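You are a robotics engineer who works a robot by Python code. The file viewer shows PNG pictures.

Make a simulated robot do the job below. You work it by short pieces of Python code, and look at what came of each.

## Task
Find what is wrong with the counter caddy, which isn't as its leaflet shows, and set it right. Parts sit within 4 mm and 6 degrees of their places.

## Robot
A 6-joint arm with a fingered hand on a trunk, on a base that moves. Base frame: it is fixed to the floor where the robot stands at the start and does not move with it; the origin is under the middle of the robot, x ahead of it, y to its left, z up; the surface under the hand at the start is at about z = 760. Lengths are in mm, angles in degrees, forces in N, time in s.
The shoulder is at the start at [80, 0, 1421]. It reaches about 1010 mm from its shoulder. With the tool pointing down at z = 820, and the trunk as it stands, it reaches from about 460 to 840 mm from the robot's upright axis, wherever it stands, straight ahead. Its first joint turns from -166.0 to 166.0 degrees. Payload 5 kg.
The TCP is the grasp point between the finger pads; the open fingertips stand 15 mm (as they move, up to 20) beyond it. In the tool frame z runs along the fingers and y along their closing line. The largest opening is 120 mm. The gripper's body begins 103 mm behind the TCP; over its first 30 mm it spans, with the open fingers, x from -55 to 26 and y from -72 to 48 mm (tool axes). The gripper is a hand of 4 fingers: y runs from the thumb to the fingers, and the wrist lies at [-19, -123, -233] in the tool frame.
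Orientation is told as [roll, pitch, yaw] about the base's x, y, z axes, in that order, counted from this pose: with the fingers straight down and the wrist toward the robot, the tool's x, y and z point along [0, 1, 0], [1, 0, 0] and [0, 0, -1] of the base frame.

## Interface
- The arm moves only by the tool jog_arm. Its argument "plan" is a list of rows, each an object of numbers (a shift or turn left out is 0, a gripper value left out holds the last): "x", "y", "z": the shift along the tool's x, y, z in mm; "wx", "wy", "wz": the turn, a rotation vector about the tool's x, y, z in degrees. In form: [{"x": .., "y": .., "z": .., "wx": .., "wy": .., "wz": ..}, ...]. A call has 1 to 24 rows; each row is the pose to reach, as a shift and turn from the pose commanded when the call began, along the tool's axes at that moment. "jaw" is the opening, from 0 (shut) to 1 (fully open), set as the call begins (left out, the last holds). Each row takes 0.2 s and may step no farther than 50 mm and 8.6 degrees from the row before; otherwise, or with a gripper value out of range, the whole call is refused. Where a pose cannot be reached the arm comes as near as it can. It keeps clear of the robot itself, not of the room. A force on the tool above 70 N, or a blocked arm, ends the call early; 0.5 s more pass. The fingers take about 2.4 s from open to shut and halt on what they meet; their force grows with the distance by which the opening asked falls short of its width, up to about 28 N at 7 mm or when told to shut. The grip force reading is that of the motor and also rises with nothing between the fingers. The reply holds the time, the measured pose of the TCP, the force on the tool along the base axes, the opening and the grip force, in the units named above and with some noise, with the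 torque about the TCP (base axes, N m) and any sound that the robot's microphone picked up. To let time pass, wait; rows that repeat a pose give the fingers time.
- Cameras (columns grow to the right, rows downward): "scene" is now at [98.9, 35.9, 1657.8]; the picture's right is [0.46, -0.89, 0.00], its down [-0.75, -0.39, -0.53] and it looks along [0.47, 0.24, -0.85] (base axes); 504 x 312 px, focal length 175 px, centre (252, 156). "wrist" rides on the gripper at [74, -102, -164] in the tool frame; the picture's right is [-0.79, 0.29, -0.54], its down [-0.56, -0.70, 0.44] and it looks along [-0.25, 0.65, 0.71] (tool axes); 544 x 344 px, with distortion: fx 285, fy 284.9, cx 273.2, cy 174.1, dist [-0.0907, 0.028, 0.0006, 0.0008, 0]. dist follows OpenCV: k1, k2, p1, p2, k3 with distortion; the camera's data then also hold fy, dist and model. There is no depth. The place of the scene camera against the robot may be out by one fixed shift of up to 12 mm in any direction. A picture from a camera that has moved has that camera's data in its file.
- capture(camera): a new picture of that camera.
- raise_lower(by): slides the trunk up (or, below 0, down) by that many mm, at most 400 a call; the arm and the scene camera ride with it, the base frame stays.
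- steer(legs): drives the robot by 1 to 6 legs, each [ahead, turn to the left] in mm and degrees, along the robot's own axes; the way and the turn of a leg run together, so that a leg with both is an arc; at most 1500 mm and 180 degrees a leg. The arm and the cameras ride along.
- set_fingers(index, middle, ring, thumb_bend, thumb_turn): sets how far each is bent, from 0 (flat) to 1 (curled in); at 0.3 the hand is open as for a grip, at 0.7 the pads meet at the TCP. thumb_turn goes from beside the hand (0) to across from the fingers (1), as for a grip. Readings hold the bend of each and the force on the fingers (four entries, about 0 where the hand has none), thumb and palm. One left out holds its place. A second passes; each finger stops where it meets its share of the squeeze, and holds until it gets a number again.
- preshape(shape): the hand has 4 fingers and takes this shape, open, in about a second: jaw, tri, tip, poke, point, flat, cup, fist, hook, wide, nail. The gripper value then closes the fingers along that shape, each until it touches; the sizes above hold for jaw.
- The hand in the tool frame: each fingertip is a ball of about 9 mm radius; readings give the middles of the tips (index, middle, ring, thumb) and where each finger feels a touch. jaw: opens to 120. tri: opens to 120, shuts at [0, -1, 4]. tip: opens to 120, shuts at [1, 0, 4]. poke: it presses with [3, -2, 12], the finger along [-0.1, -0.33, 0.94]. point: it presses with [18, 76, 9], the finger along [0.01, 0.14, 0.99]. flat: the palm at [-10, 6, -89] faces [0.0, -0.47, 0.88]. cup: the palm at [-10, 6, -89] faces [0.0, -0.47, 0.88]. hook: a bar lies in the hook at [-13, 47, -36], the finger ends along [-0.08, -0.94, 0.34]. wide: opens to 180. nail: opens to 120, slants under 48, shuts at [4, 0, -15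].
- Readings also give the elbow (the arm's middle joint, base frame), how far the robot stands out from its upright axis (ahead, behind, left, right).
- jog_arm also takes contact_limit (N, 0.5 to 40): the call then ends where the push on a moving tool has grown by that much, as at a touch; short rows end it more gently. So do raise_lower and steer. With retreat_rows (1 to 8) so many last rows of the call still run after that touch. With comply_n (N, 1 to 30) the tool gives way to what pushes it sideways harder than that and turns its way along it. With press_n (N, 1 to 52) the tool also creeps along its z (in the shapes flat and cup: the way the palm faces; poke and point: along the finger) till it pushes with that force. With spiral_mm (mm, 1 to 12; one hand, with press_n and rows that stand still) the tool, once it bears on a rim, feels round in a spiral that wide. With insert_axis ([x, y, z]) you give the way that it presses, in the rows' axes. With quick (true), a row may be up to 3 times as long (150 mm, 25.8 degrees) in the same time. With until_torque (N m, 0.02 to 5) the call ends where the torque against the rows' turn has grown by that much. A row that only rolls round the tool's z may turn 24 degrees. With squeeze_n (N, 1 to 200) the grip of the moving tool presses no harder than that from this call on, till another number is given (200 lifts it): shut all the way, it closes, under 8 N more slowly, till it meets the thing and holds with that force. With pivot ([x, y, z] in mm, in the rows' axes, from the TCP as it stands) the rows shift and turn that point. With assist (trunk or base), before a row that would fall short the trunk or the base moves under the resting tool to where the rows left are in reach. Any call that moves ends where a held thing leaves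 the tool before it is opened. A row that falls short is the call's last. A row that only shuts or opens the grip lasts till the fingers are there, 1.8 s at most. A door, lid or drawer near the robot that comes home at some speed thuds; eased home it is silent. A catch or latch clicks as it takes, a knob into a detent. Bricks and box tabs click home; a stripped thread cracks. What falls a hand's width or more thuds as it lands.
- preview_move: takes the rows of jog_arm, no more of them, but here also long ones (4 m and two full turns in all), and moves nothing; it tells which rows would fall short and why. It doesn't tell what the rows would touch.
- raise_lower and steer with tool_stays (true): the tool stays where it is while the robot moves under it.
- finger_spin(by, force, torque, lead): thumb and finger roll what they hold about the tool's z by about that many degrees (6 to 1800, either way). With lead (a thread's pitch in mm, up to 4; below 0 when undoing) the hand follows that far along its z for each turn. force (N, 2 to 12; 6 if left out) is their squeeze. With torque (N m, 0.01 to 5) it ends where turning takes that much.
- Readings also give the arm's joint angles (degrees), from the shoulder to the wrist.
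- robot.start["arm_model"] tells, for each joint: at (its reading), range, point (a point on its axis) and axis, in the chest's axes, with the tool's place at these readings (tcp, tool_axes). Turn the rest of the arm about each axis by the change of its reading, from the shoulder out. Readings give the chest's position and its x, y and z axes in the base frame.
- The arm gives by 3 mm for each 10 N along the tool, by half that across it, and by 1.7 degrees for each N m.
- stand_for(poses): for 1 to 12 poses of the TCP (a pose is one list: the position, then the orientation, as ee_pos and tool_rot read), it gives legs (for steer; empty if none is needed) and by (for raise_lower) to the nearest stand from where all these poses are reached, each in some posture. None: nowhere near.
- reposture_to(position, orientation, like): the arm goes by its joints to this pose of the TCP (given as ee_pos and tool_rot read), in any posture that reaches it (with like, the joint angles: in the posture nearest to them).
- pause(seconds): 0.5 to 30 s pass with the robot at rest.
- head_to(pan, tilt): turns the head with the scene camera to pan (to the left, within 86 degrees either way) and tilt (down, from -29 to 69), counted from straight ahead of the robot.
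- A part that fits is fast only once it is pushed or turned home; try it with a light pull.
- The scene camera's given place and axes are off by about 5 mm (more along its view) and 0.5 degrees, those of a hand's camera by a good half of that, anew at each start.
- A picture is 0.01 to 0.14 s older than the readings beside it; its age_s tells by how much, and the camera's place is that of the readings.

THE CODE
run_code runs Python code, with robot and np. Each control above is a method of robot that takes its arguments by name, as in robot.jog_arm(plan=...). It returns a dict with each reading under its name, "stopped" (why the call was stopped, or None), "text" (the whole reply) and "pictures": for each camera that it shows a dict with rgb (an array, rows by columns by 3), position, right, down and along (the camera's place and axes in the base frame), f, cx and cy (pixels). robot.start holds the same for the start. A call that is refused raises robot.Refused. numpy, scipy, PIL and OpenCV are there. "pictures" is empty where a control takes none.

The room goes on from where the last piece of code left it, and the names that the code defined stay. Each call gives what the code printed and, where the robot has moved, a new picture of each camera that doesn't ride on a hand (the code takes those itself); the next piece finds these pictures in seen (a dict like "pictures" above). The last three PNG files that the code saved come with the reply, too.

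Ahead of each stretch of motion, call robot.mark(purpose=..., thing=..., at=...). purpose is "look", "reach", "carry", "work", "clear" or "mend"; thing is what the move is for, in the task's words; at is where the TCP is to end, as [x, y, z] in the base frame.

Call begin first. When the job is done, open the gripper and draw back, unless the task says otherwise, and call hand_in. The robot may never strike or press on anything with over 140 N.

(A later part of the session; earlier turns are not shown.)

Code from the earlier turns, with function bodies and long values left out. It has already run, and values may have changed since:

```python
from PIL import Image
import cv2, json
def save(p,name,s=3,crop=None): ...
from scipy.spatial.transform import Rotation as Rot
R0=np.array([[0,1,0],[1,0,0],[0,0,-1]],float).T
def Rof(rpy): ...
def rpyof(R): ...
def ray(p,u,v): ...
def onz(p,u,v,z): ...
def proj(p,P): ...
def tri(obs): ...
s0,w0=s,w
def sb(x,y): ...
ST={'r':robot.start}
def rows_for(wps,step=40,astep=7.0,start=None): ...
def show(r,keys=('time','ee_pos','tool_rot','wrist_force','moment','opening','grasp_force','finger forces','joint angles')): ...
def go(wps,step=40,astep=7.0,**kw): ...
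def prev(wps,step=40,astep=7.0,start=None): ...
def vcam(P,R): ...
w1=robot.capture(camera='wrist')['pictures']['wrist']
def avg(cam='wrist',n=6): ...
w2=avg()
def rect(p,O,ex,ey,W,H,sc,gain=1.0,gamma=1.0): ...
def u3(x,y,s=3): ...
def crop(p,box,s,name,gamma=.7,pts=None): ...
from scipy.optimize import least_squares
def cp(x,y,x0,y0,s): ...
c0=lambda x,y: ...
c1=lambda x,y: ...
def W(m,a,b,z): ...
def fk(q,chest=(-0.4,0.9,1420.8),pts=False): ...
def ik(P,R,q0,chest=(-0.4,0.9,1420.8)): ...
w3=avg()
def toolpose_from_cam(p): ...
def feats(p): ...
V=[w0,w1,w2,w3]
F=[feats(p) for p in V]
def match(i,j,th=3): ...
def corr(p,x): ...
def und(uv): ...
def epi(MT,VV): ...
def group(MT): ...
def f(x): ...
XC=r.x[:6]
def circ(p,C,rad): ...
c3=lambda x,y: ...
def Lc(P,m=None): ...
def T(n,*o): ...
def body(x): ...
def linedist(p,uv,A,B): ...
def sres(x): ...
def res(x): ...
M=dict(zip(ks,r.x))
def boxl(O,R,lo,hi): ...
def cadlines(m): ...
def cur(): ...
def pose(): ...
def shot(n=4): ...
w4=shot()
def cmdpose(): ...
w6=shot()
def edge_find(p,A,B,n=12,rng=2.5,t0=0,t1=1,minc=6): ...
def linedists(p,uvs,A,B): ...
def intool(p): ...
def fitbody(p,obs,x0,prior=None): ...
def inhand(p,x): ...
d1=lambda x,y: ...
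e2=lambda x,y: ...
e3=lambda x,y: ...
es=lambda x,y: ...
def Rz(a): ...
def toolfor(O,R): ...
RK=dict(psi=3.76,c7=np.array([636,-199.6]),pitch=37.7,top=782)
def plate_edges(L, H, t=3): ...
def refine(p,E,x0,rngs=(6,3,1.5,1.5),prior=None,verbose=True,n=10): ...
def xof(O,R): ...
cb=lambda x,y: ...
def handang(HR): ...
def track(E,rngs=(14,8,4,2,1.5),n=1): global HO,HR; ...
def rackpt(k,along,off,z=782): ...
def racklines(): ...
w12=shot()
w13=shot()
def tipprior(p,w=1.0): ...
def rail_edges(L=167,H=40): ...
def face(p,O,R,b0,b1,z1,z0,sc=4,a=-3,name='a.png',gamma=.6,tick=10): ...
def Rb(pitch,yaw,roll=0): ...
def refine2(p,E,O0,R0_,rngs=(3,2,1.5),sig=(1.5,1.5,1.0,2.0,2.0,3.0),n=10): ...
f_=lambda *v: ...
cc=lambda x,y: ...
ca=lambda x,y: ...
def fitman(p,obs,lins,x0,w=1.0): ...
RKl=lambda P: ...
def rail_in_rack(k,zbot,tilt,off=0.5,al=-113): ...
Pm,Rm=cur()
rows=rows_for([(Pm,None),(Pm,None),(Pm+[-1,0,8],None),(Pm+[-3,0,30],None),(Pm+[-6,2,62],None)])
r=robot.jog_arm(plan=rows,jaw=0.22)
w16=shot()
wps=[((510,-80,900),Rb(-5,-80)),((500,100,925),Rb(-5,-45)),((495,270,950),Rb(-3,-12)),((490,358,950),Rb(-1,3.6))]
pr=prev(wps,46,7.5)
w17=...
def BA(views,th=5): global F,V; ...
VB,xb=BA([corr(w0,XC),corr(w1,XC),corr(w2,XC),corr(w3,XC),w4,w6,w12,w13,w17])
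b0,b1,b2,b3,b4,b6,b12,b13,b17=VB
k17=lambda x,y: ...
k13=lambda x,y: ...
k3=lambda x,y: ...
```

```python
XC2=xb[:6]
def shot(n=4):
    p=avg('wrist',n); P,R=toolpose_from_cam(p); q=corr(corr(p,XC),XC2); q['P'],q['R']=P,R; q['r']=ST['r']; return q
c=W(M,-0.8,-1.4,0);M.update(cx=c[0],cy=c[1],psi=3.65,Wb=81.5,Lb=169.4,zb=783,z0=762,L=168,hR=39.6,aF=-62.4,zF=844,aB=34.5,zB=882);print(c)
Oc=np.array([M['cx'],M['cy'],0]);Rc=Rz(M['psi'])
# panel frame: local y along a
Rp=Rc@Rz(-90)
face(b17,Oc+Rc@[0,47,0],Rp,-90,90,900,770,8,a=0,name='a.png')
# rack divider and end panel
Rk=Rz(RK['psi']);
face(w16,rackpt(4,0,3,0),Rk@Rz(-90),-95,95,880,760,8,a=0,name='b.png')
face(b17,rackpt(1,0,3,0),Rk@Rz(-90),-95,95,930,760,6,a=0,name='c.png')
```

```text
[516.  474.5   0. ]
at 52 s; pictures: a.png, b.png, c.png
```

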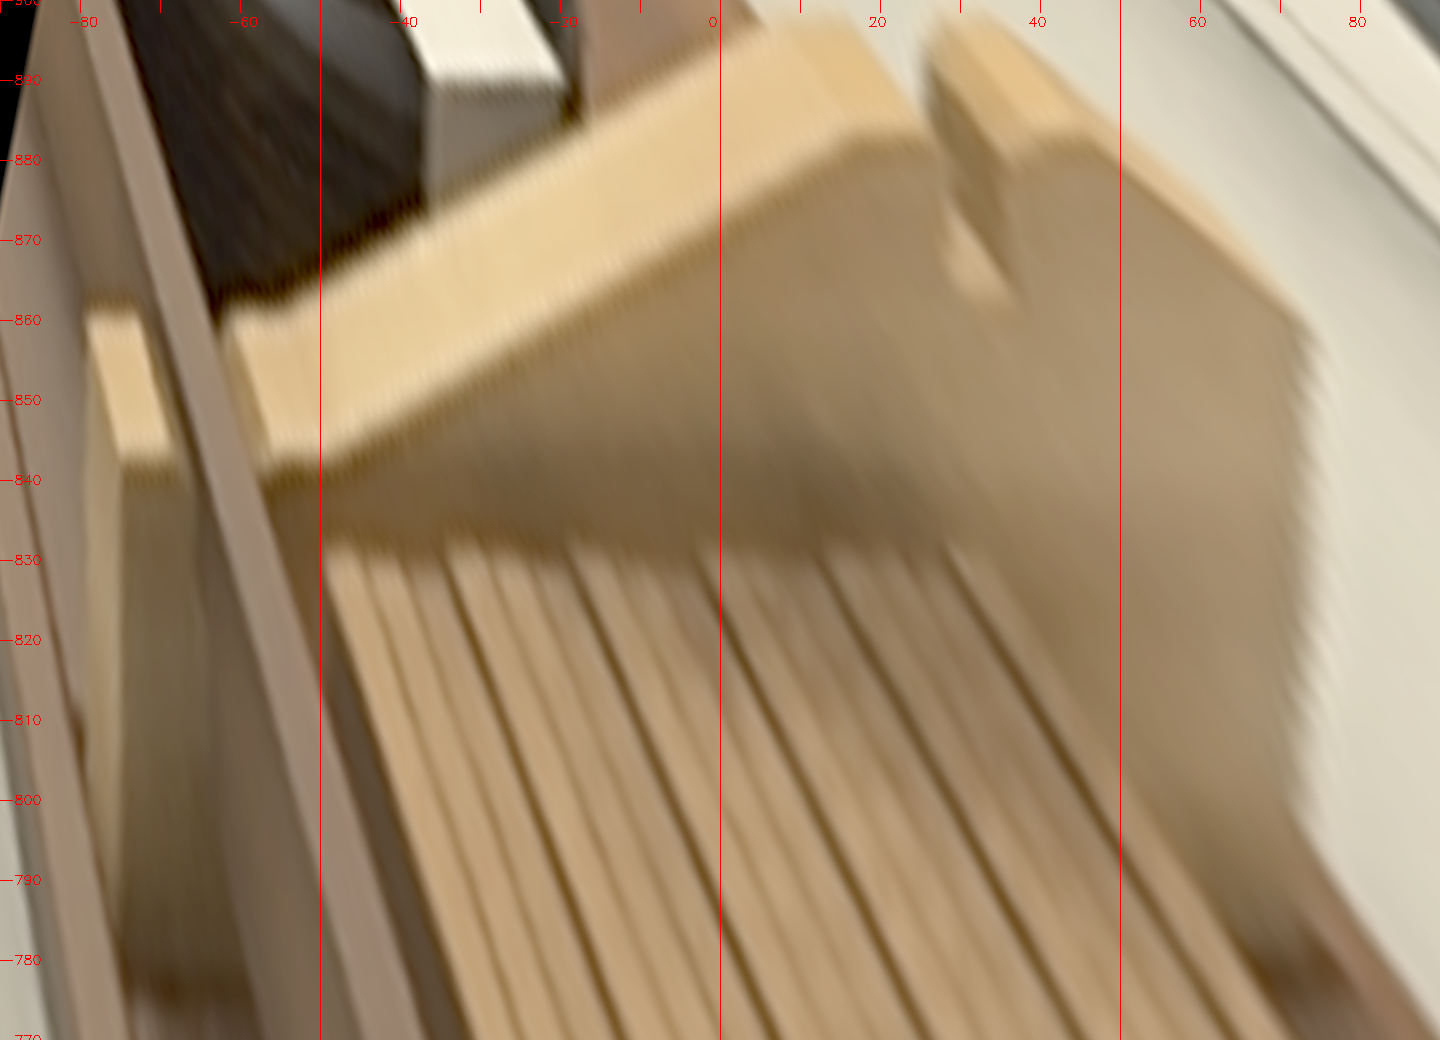

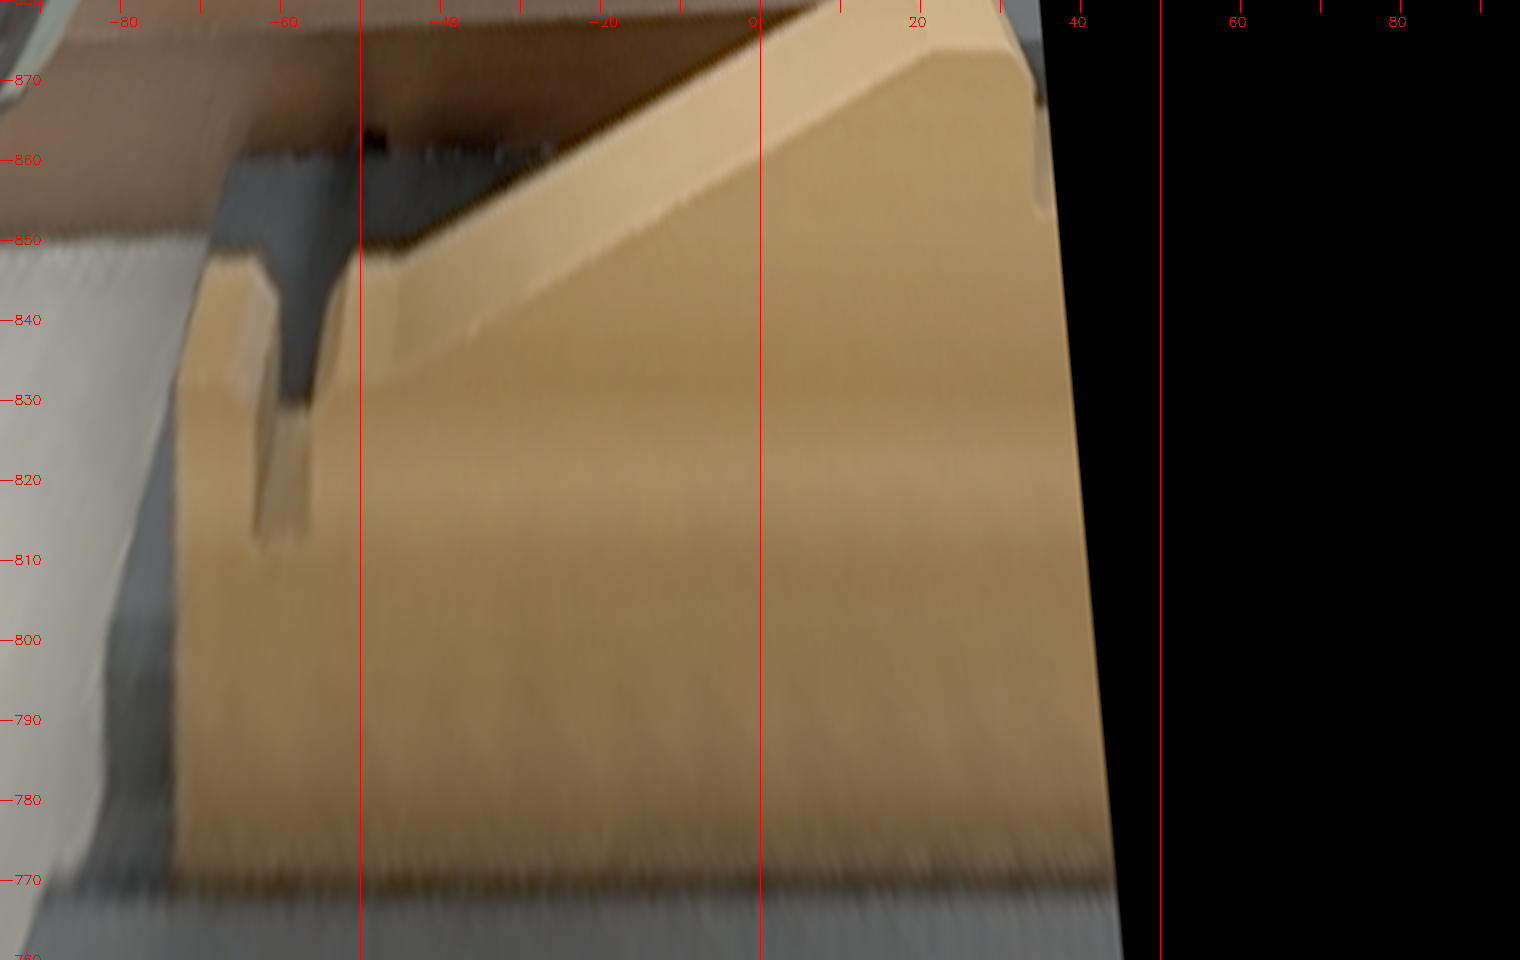

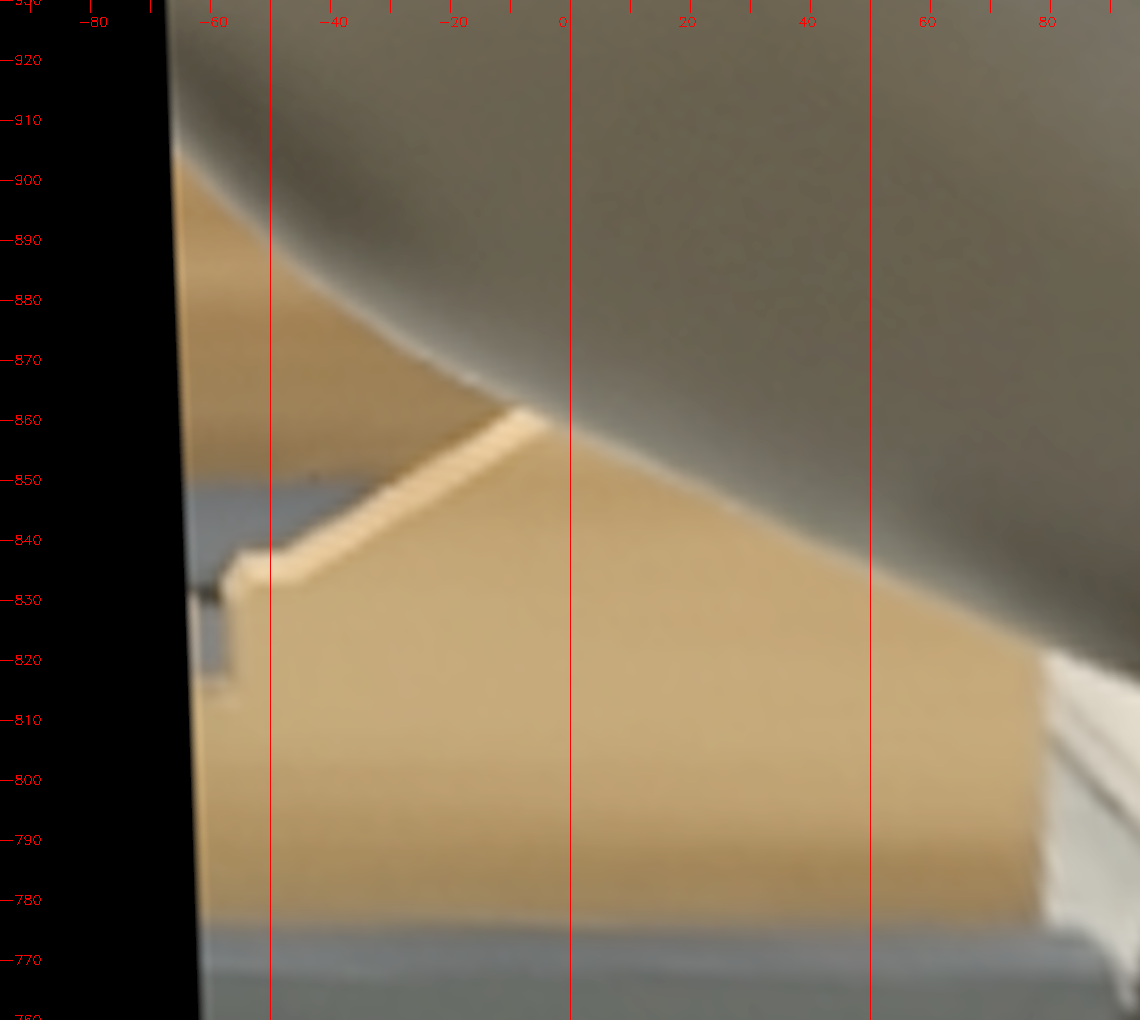

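```python
ft=np.array(ST['r']['fingertips']);print(ft)
Rt=Rof([0,8,3.65]);tipc=(ft[0]+ft[1])/2
Pt=W(M,-43,-0.5,845+9)-Rt@tipc;print(Pt,Lc(Pt+Rt@ft[3]))
robot.mark(purpose='reach',thing='cup sleeves, to make room behind the front rail',at=Pt.round().tolist())
wps=[(Pt+[10,-35,62],Rof([0,5,3.65])),(Pt+[0,0,26],Rt,30),(Pt+[0,0,8],Rt,10)]
pr=prev(wps,40,6)
if 'every row is in reach' in pr:
    go(wps,40,6);Pm,Rm=pose()
    go([([Pt[0],Pt[1],Pt[2]-6],None,3)],contact_limit=2);Pm,Rm=pose()
    ft=np.array(ST['r']['fingertips']);print([Lc(Pm+Rm@t) for t in ft])
    w18=shot();crop(w18,(0,0,544,344),3,'a.png')
```

```text
[[ 10.7  22.1   4.9]
 [-10.4  22.5   5.4]
 [-33.2  -8.  -65.8]
 [ -0.2 -22.6   3.5]]
[451.9 469.8 862.2] [-87.2  -0.9 861.9]
every row is in reach
fingertips at the last pose, as now bent (base frame): [[473.0, 479.0, 863.0], [474.0, 458.0, 863.0], [455.0, 434.0, 937.0], [429.0, 466.0, 870.0]]
stopped: None | time=53.7 ee_pos=[451.0, 467.7, 869.5] tool_rot=[0.0, 7.7, 3.4] wrist_force=[0.9, 0.0, -0.5] moment=[0.03, -0.01, -0.01] opening=25.6 grasp_force=0.1 finger forces=[0.1, 0.0, 0.0, 0.0, 0.0, 0.0] joint angles=[-57.5, 21.8, 0.0, 84.7, -23.4, -88.4, 51.0]
pose [451.7 467.  870.4] [-0.02, 7.8, 3.47]
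stopped: stopped in row 4: the force on the tool changed by as much as was asked; the commanded pose now lies on the row's line, as far along as the tool got | time=55.0 ee_pos=[453.0, 467.8, 863.8] tool_rot=[-0.1, 7.6, 3.4] wrist_force=[1.0, -0.1, 0.4] moment=[-0.01, -0.02, 0.0] opening=25.6 grasp_force=0.0 finger forces=[0.5, 0.0, 0.0, 0.0, 0.0, 0.0] joint angles=[-57.4, 22.0, 0.0, 83.6, -23.4, -87.4, 51.3]
pose [452.9 468.3 865.3] [-0.02, 7.56, 3.4]
[array([-42.1,   8.4, 857.5]), array([-41.9, -12.7, 857. ]), array([-62.9, -35.4, 931.6]), array([-86.3,  -2.3, 864.8])]
at 55 s; pictures: scene, a.png
```

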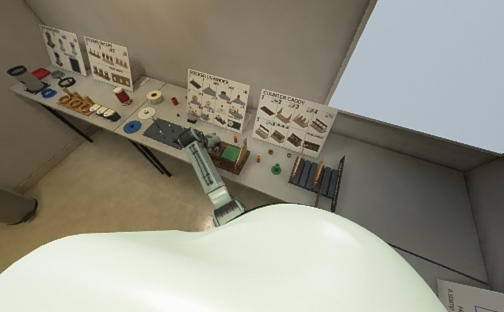

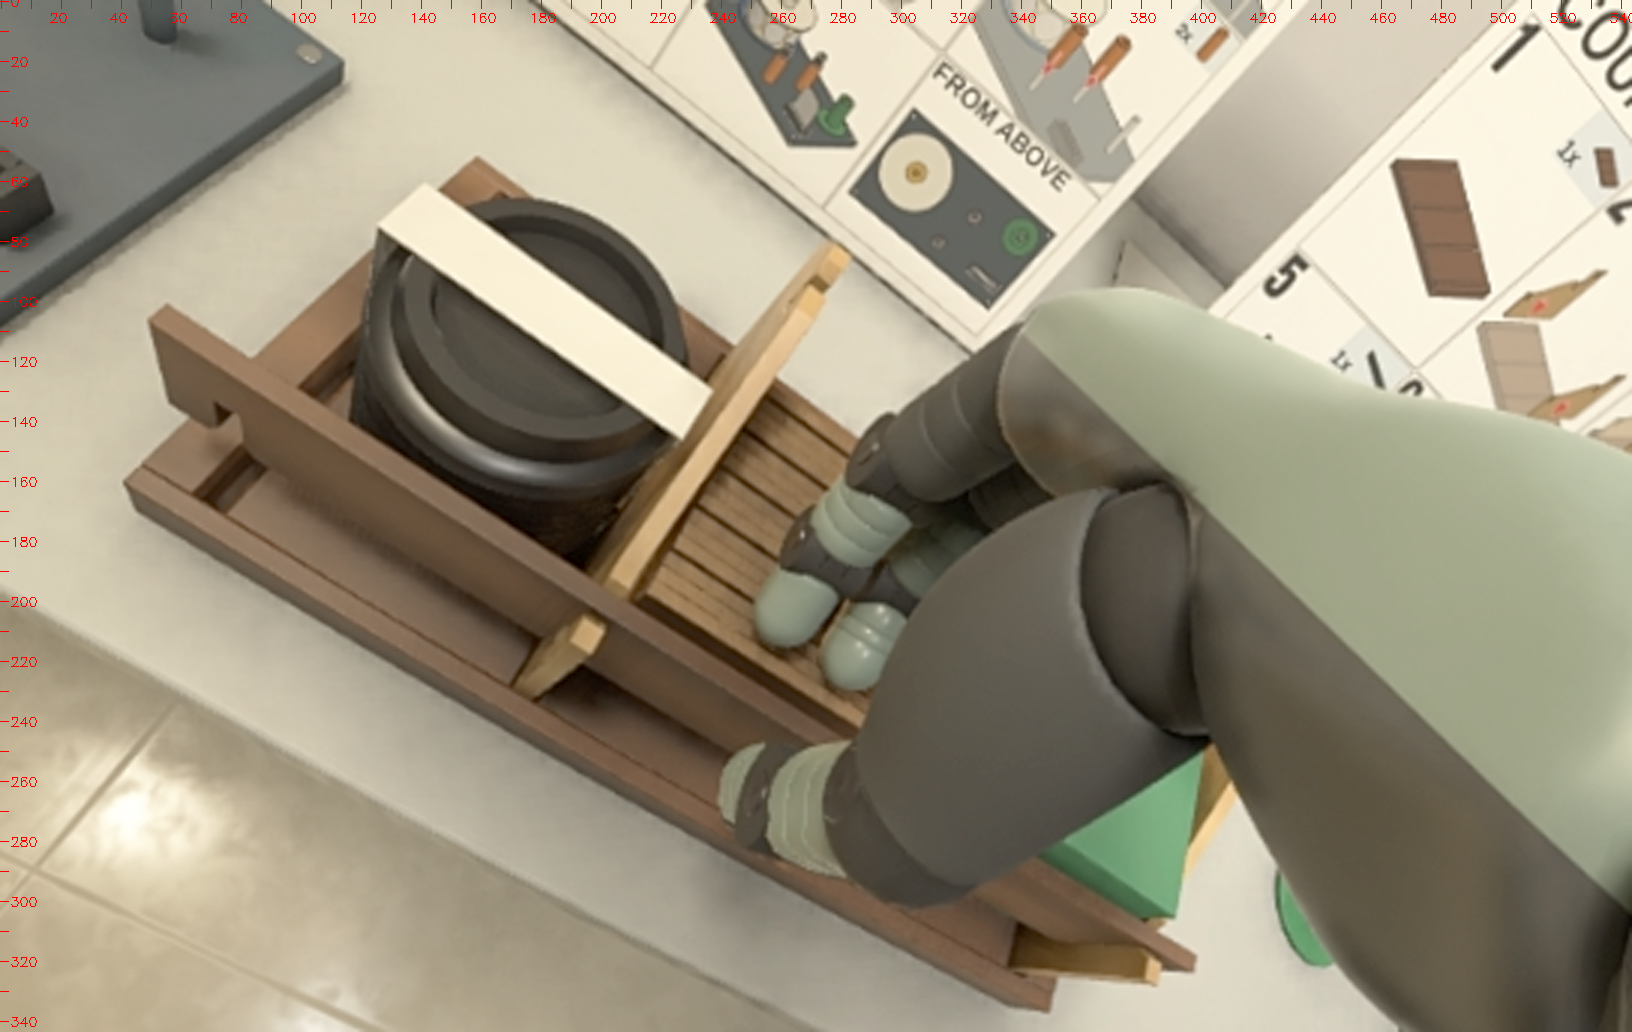

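```python
robot.mark(purpose='work',thing='cup sleeves, slid back from the front rail',at=(Pm+Rc@[33,0.5,0]).round().tolist())
Pm,Rm=cur()
r=go([(Pm,None),(Pm,None),(Pm+Rc@[33,0.7,0],None,4.2)],press_n=3);Pm,Rm=pose()
ft=np.array(ST['r']['fingertips']);print([Lc(Pm+Rm@t) for t in ft])
w19=shot()
def top(p,z,a0=-95,a1=95,b0=180,b1=-180,sc=4,name='a.png',gamma=.6,rects=()):
    im=rect(p,Oc+Rc@[a1,b0,z],Rc@[0,-1,0],Rc@[-1,0,0],b0-b1,a1-a0,sc,gamma=gamma).copy()
    for b in range(-180,181,10):
        if b1<=b<=b0:
            xx=int((b0-b)*sc);cv2.line(im,(xx,0),(xx,10),(255,0,0),1)
            if b%20==0: cv2.putText(im,str(b),(xx-12,24),0,.45,(255,0,0),1)
    for a in range(-120,121,10):
        if a0<=a<=a1:
            yy=int((a1-a)*sc);cv2.line(im,(0,yy),(10,yy),(255,0,0),1);cv2.putText(im,str(a),(12,yy+4),0,.45,(255,0,0),1)
    for (x0,x1,y0,y1) in rects: cv2.rectangle(im,(int(round((b0-y1)*sc)),int(round((a1-x1)*sc))),(int(round((b0-y0)*sc)),int(round((a1-x0)*sc))),(0,255,255),1)
    Image.fromarray(im).save(name)
top(w19,845,-90,80,110,-90,6,rects=[(-54.7,23.6,-43.2,41.9),(-65.4,-59.4,-168,168)]);crop(w19,(0,0,544,344),3,'b.png')
```

```text
stopped: None | time=57.5 ee_pos=[484.5, 472.5, 864.1] tool_rot=[0.2, 7.7, 3.5] wrist_force=[-1.4, -0.9, 4.7] moment=[0.02, -0.06, 0.0] opening=26.1 grasp_force=0.1 finger forces=[4.5, 0.0, 0.1, 0.1, 0.0, 0.0] joint angles=[-54.8, 25.0, 0.0, 78.7, -22.6, -84.6, 49.7]
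pose [484.2 473.  864.1] [0.29, 7.58, 3.49]
[array([-10.6,  11.2, 856.3]), array([-10.3,  -9.9, 855.7]), array([-31.3, -33.1, 930.2]), array([-54.8,   0.4, 863.6])]
at 58 s; pictures: scene, a.png, b.png
```

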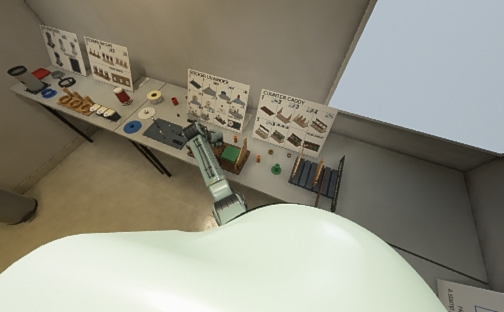

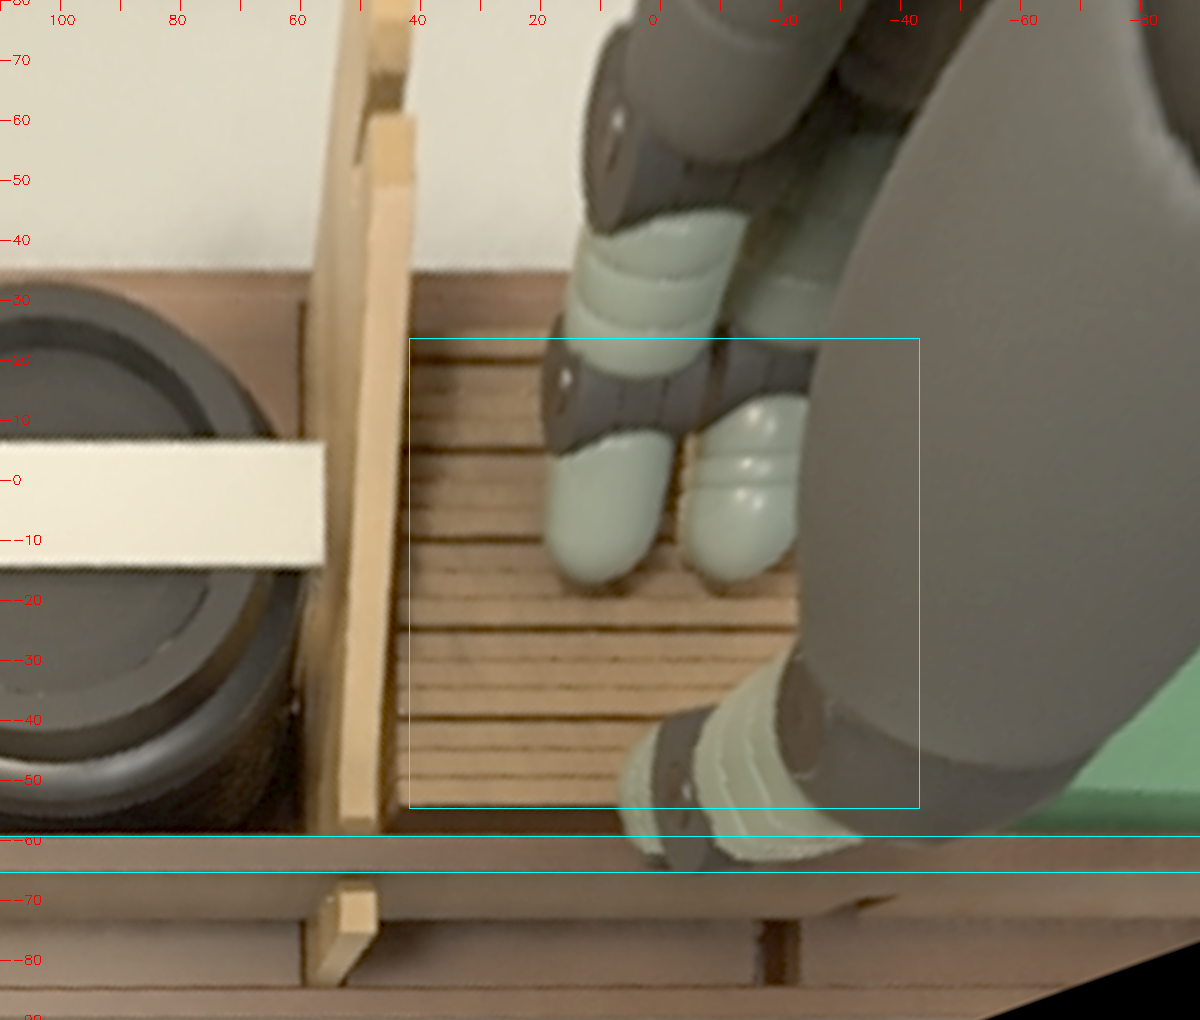

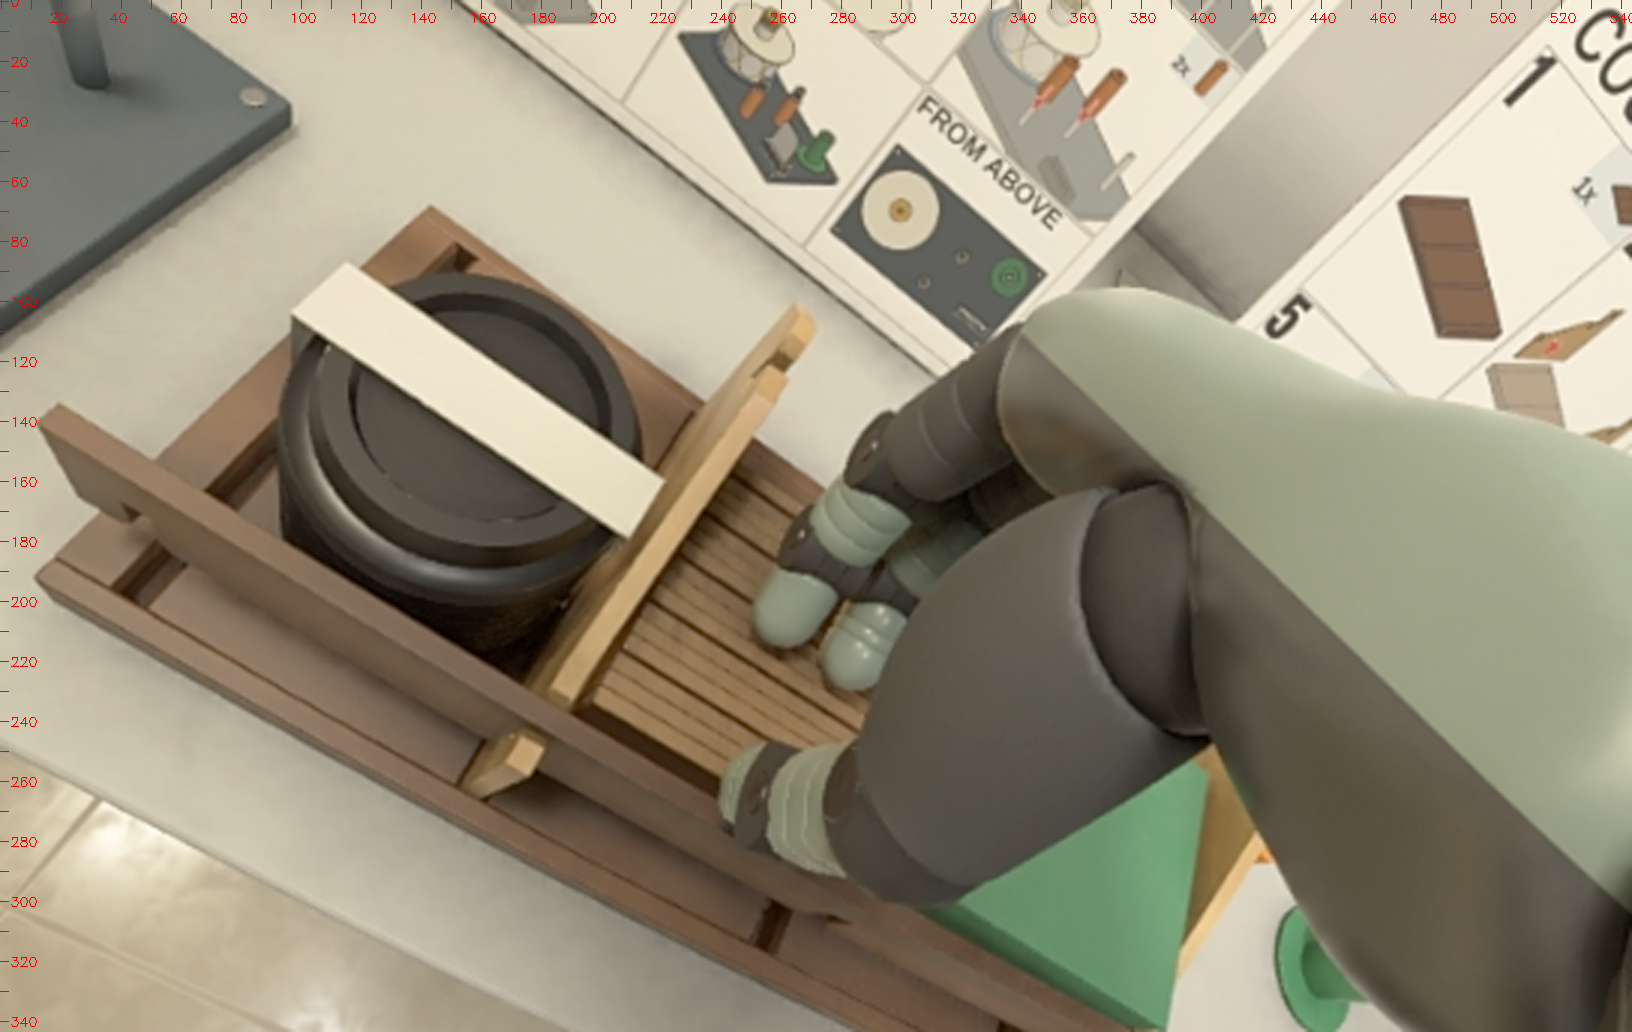

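```python
Rt=Rc@Rof([11,6,0]);ft=np.array(ST['r']['fingertips'])
Pt=W(M,-41,-0.5,845+9)-Rt@ft[1];print(Pt,[Lc(Pt+Rt@t) for t in ft])
robot.mark(purpose='mend',thing='cup sleeves, slid back from the front rail',at=(Pt+Rc@[32,0,0]).round().tolist())
Pm,Rm=cur()
go([(Pm+[0,0,7],None),(Pt+[0,0,6],Rt,12)],astep=4)
go([([Pt[0],Pt[1],Pt[2]-6],None,3)],contact_limit=2);Pm,Rm=pose()
ft=np.array(ST['r']['fingertips']);print([Lc(Pm+Rm@t) for t in ft],ST['r'].get('touch'))
r=go([(Pm,None),(Pm,None),(Pm+Rc@[16,0,0],None,4)],press_n=4);Pm,Rm=pose();print(r.get('touch'))
ft=np.array(ST['r']['fingertips']);print([Lc(Pm+Rm@t) for t in ft])
w20=shot();top(w20,845,-90,80,110,-90,6,rects=[(-54.7,23.6,-43.2,41.9),(-65.4,-59.4,-168,168)])
```

```text
[453.  479.2 863.6] [array([-40.9,  20.1, 858.5]), array([-41. ,  -0.5, 854. ]), array([-64.5, -36.5, 922.4]), array([-85.5,   9.2, 862.5])]
stopped: None | time=58.8 ee_pos=[453.7, 476.6, 866.7] tool_rot=[11.1, 5.9, 3.7] wrist_force=[0.1, -0.6, 0.4] moment=[-0.01, -0.03, -0.02] opening=26.0 grasp_force=0.2 finger forces=[0.0, 0.1, 0.0, 0.0, 0.0, 0.1] joint angles=[-55.5, 17.1, 0.0, 89.5, -18.4, -79.6, 54.9]
stopped: stopped in row 3: the force on the tool changed by as much as was asked; the commanded pose now lies on the row's line, as far along as the tool got | time=59.9 ee_pos=[455.0, 478.2, 865.8] tool_rot=[11.0, 5.9, 3.7] wrist_force=[0.2, 1.0, 0.3] moment=[-0.01, 0.01, 0.03] opening=26.0 grasp_force=0.1 finger forces=[0.0, 0.7, 0.0, 0.0, 0.1, 0.0] joint angles=[-55.6, 17.2, 0.0, 89.2, -18.5, -79.4, 55.0]
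pose [453.7 478.5 866.3] [11.09, 5.97, 3.84]
[array([-40.3,  19.4, 861.3]), array([-40.3,  -1.2, 856.7]), array([-63.7, -37.3, 925. ]), array([-84.8,   8.3, 865.2])] [None, [-16.2, 19.1, 14.9], None, None]
stopped: None | time=61.6 ee_pos=[467.8, 480.9, 864.4] tool_rot=[11.0, 5.9, 3.6] wrist_force=[-1.9, 0.2, 5.5] moment=[-0.01, -0.04, -0.01] opening=25.5 grasp_force=0.1 finger forces=[0.1, 5.7, 0.1, 0.0, 0.1, 0.0] joint angles=[-54.4, 18.7, 0.0, 86.7, -18.0, -78.1, 54.2]
pose [467.9 480.8 864.6] [10.99, 5.99, 3.76]
[None, [-16.5, 15.5, 14.6], None, None]
[array([-26. ,  20.8, 859.5]), array([-28.8,  -1.5, 856.3]), array([-49.5, -35.9, 923.3]), array([-70.5,   9.7, 863.5])]
at 62 s; pictures: scene, a.png
```

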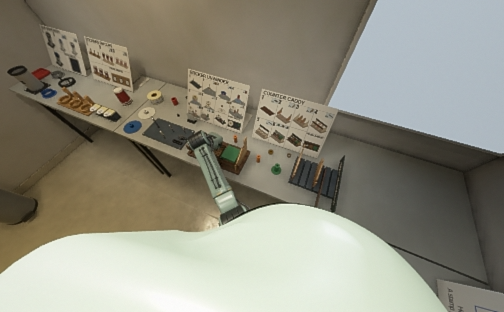

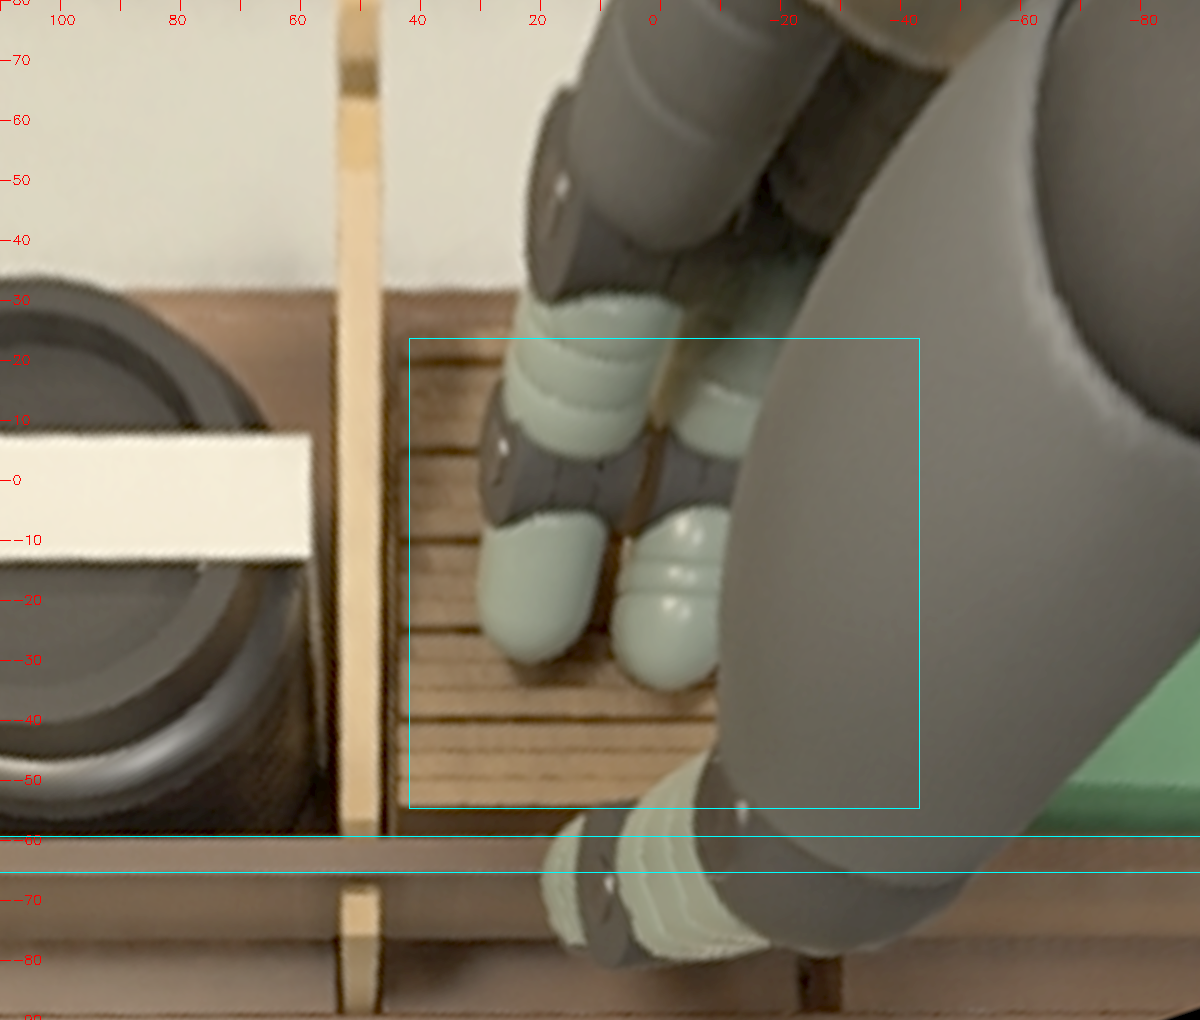

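```python
Rt=Rc@Rof([0,-4,0]);tipc=np.array([0,34,4.8])
Pt=W(M,-61.5,-0.5,844+11)-Rt@tipc;print(Pt)
robot.mark(purpose='mend',thing='cup sleeves, slid back from the front rail',at=(Pt+Rc@[40,0,0]).round().tolist())
Pm,Rm=cur()
go([(Pm+[0,0,9],None),(Pt+[0,0,8],Rt,12)],astep=4.5,jaw=0.42)
go([([Pt[0],Pt[1],Pt[2]-6],None,3)],contact_limit=2);Pm,Rm=pose()
ft=np.array(ST['r']['fingertips']);print([Lc(Pm+Rm@t) for t in ft],ST['r'].get('touch'),[Lc(Pm+Rm@np.array(t)) for t in ST['r'].get('touch') or [] if t])
r=go([(Pm,None),(Pm+Rc@[20,0,0],None,2.5)],press_n=5);Pm,Rm=pose();print(r.get('touch'),[Lc(Pm+Rm@np.array(t)) for t in ST['r'].get('touch') or [] if t])
ft=np.array(ST['r']['fingertips']);print([Lc(Pm+Rm@t) for t in ft])
w21=shot();top(w21,845,-90,80,110,-90,6,rects=[(-54.7,23.6,-43.2,41.9),(-65.4,-59.4,-168,168)])
```

```text
[420.5 467.9 857.4]
stopped: None | time=63.3 ee_pos=[420.5, 467.0, 864.0] tool_rot=[-0.1, -3.7, 3.7] wrist_force=[0.1, 0.0, 0.2] moment=[0.04, -0.02, -0.01] opening=51.0 grasp_force=0.0 finger forces=[0.0, 0.0, 0.1, 0.1, 0.0, 0.0] joint angles=[-65.1, 15.5, 0.0, 89.2, -35.4, -83.9, 58.5]
stopped: stopped in row 4: the force on the tool changed by as much as was asked; the commanded pose now lies on the row's line, as far along as the tool got | time=64.5 ee_pos=[420.7, 467.0, 857.7] tool_rot=[-0.1, -3.7, 3.7] wrist_force=[0.5, 0.2, 1.5] moment=[0.01, -0.05, -0.02] opening=51.0 grasp_force=0.1 finger forces=[0.3, 0.4, 0.0, 0.0, 0.0, 0.0] joint angles=[-65.0, 15.4, 0.0, 88.5, -35.3, -83.0, 59.0]
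pose [420.3 466.5 857.2] [-0.15, -3.75, 3.69]
[array([-61.5,   9.2, 854.5]), array([-61.6, -13.1, 854.6]), array([-108.3,  -34.9,  922.4]), array([-131.1,   -2. ,  851.2])] [[15.9, 34.9, 15.6], [-16.0, 32.0, 14.5], None, None] [array([-60.2,  14. , 843.8]), array([-63.2, -17.9, 844.8])]
stopped: None | time=66.8 ee_pos=[441.3, 469.1, 857.3] tool_rot=[0.0, -3.8, 3.8] wrist_force=[-4.5, 0.5, 3.8] moment=[0.03, -0.07, -0.03] opening=50.2 grasp_force=0.2 finger forces=[3.7, 1.1, 0.0, 0.1, 0.1, 0.0] joint angles=[-63.0, 16.7, 0.0, 86.2, -34.8, -81.1, 58.0]
pose [440.6 469.4 857.1] [-0.12, -3.93, 3.68]
[[6.9, 38.4, 13.3], [-12.2, 37.7, 13.7], None, None] [array([-36.4,   6.6, 846.4]), array([-37.1, -12.5, 846. ])]
[array([-41.1,  10.8, 854.4]), array([-39.6, -12. , 854.8]), array([-88.1, -33.4, 922.3]), array([-110.7,   -0.4,  851. ])]
at 67 s; pictures: scene, a.png
```

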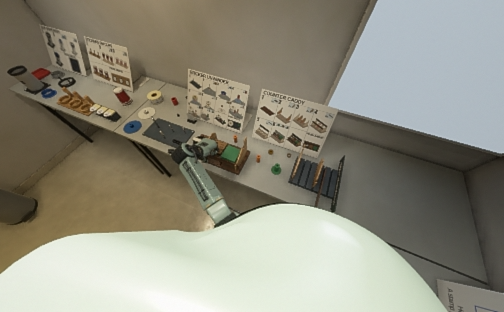

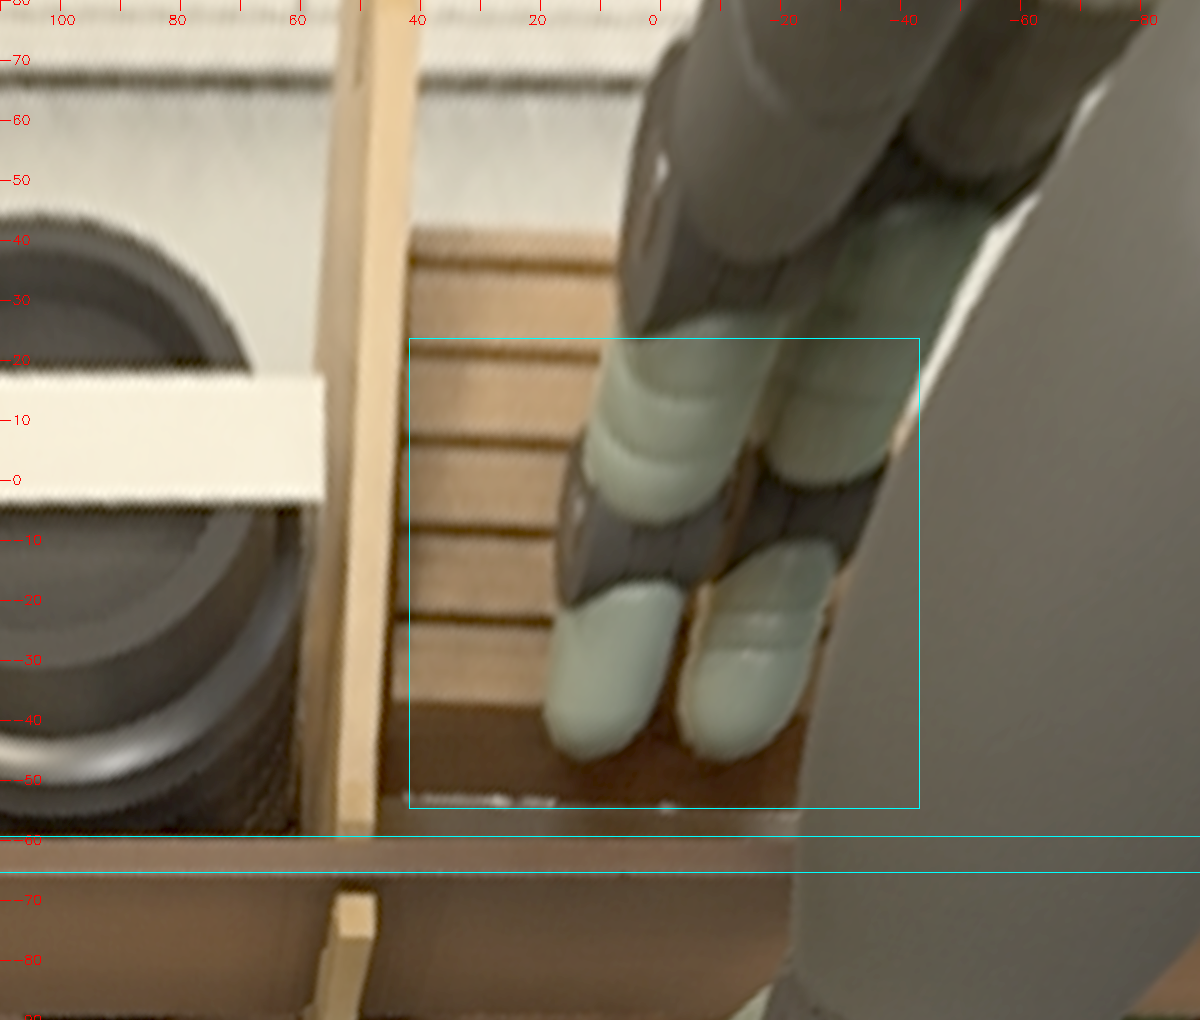

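```python
Pm,Rm=cur()
r=go([(Pm+Rc@[15,0,0],None,3)],press_n=4.5);Pm,Rm=pose()
w22=shot();top(w22,845,-90,80,110,-90,5,name='b.png',rects=[(-54.7,23.6,-43.2,41.9),(-65.4,-59.4,-168,168)])
ft=np.array(ST['r']['fingertips']);print([Lc(Pm+Rm@t) for t in ft])
```

```text
stopped: None | time=68.3 ee_pos=[457.1, 468.6, 854.3] tool_rot=[-0.1, -3.8, 3.8] wrist_force=[-1.6, -0.1, 2.4] moment=[-0.01, -0.08, 0.02] opening=50.6 grasp_force=0.1 finger forces=[0.3, 1.6, 0.0, 0.1, 0.0, 0.0] joint angles=[-61.4, 17.9, 0.0, 84.3, -34.2, -79.6, 57.1]
pose [456.8 469.4 855.3] [-0.04, -3.73, 3.78]
[array([-25. ,   9.8, 852.5]), array([-25.3, -13.1, 853. ]), array([-71.7, -34.5, 920.5]), array([-94.6,  -1.5, 849.3])]
at 68 s; pictures: scene, b.png
```

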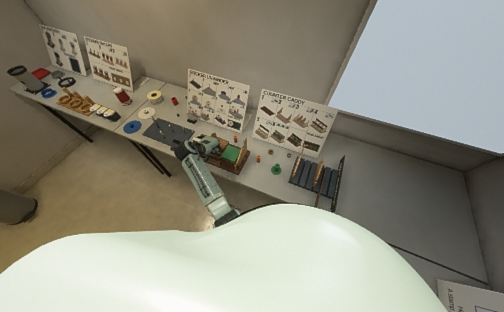

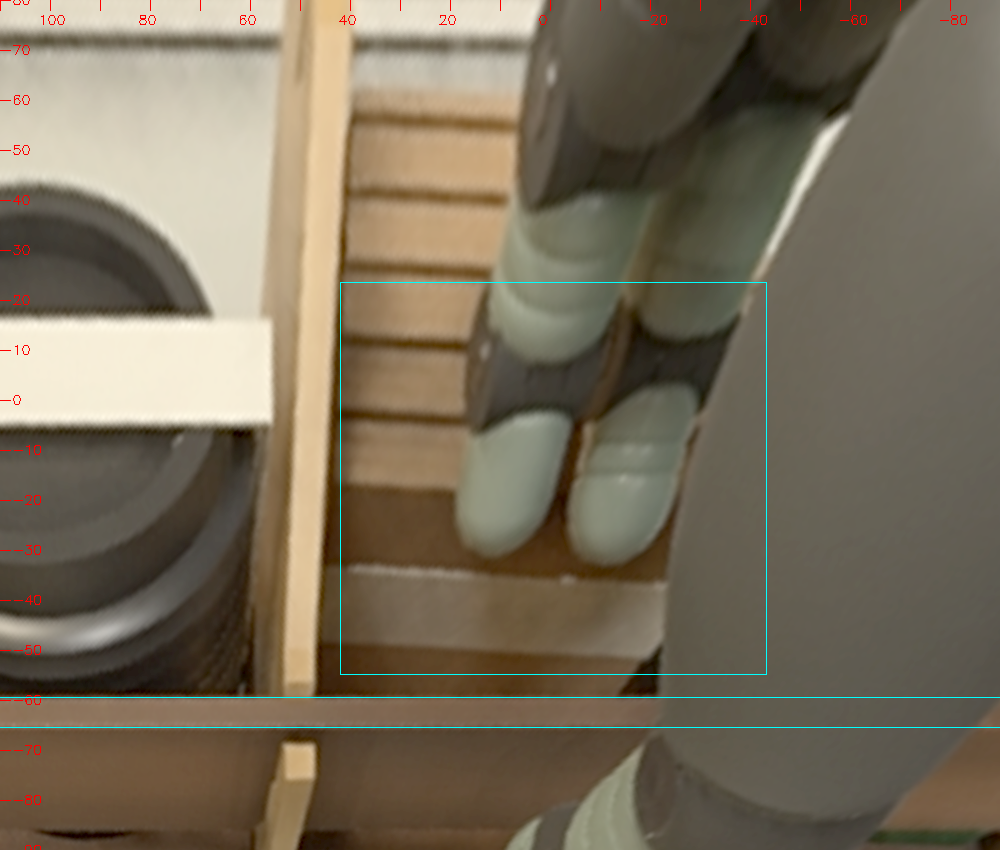

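```python
G_=W(M,-62.4,0,832);robot.mark(purpose='reach',thing='front rail',at=G_.round().tolist())
Rt=Rc@Rof([0,-3,0]);Pm,Rm=cur()
go([(W(M,-63.5,0,855),Rt),(W(M,-63,0,845),None,10),(G_,None,7)],jaw=0.24);pose()
r=robot.jog_arm(plan=[{'x':0}],jaw=0.0,squeeze_n=12);ST['r']=r;show(r);print(r['fingertips'])
robot.mark(purpose='carry',thing='front rail, to the rack',at=[517,-57,792])
Pm,Rm=cur()
r=go([(Pm+[0,0,32],None,8),(Pm+Rc@[-8,0,52],None,11)],contact_limit=8);print(r['fingertips'])
pose();w23=shot()
HO=np.array([0,-1.5,-12.]);HR=R0.T@Rot.from_euler('yz',[3,3],degrees=True).as_matrix()
O=w23['P']+w23['R']@HO;R=w23['R']@HR
crop(w23,(0,0,544,344),3,'a.png',pts=[(l,(255,0,0)) for l in boxl(O,R,(-3,-168,-39.6),(3,168,0))])
```

```text
stopped: None | time=69.8 ee_pos=[457.0, 470.2, 843.9] tool_rot=[0.1, -5.3, 3.3] wrist_force=[-2.4, -5.1, 23.9] moment=[-0.18, -0.98, -0.23] opening=27.6 grasp_force=0.0 finger forces=[0.0, 23.5, 0.0, 0.0, 0.0, 0.1] joint angles=[-62.0, 17.8, 0.0, 81.8, -35.9, -77.4, 59.7]
pose [456.7 470.8 845. ] [0.16, -5.15, 3.35]
stopped: None | time=71.3 ee_pos=[454.9, 471.8, 844.1] tool_rot=[0.0, -4.8, 3.3] wrist_force=[-3.8, -2.0, 22.5] moment=[-0.24, -0.67, -0.12] opening=6.1 grasp_force=12.4 finger forces=[3.6, 28.8, 0.0, 0.0, 8.0, 0.1] joint angles=[-62.0, 17.9, 0.0, 81.7, -35.6, -77.5, 59.6]
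[[11.7, 7.5, 5.1], [-12.0, 9.0, 0.8], [-33.1, -7.7, -68.0], [-0.4, -11.9, 2.5]]
stopped: None | time=73.9 ee_pos=[448.1, 469.5, 884.6] tool_rot=[-0.1, -3.2, 3.5] wrist_force=[0.0, -0.1, -0.5] moment=[0.02, 0.02, 0.0] opening=4.8 grasp_force=12.5 finger forces=[5.4, 3.9, 0.0, 0.1, 9.4, 0.1] joint angles=[-62.2, 18.3, 0.0, 89.1, -33.7, -84.9, 54.9]
[[11.2, 8.4, 5.0], [-12.0, 9.6, 2.7], [-32.6, -5.0, -78.0], [0.6, -10.8, 3.4]]
pose [448.1 470.  885.1] [-0.1, -3.17, 3.59]
at 74 s; pictures: scene, a.png
```

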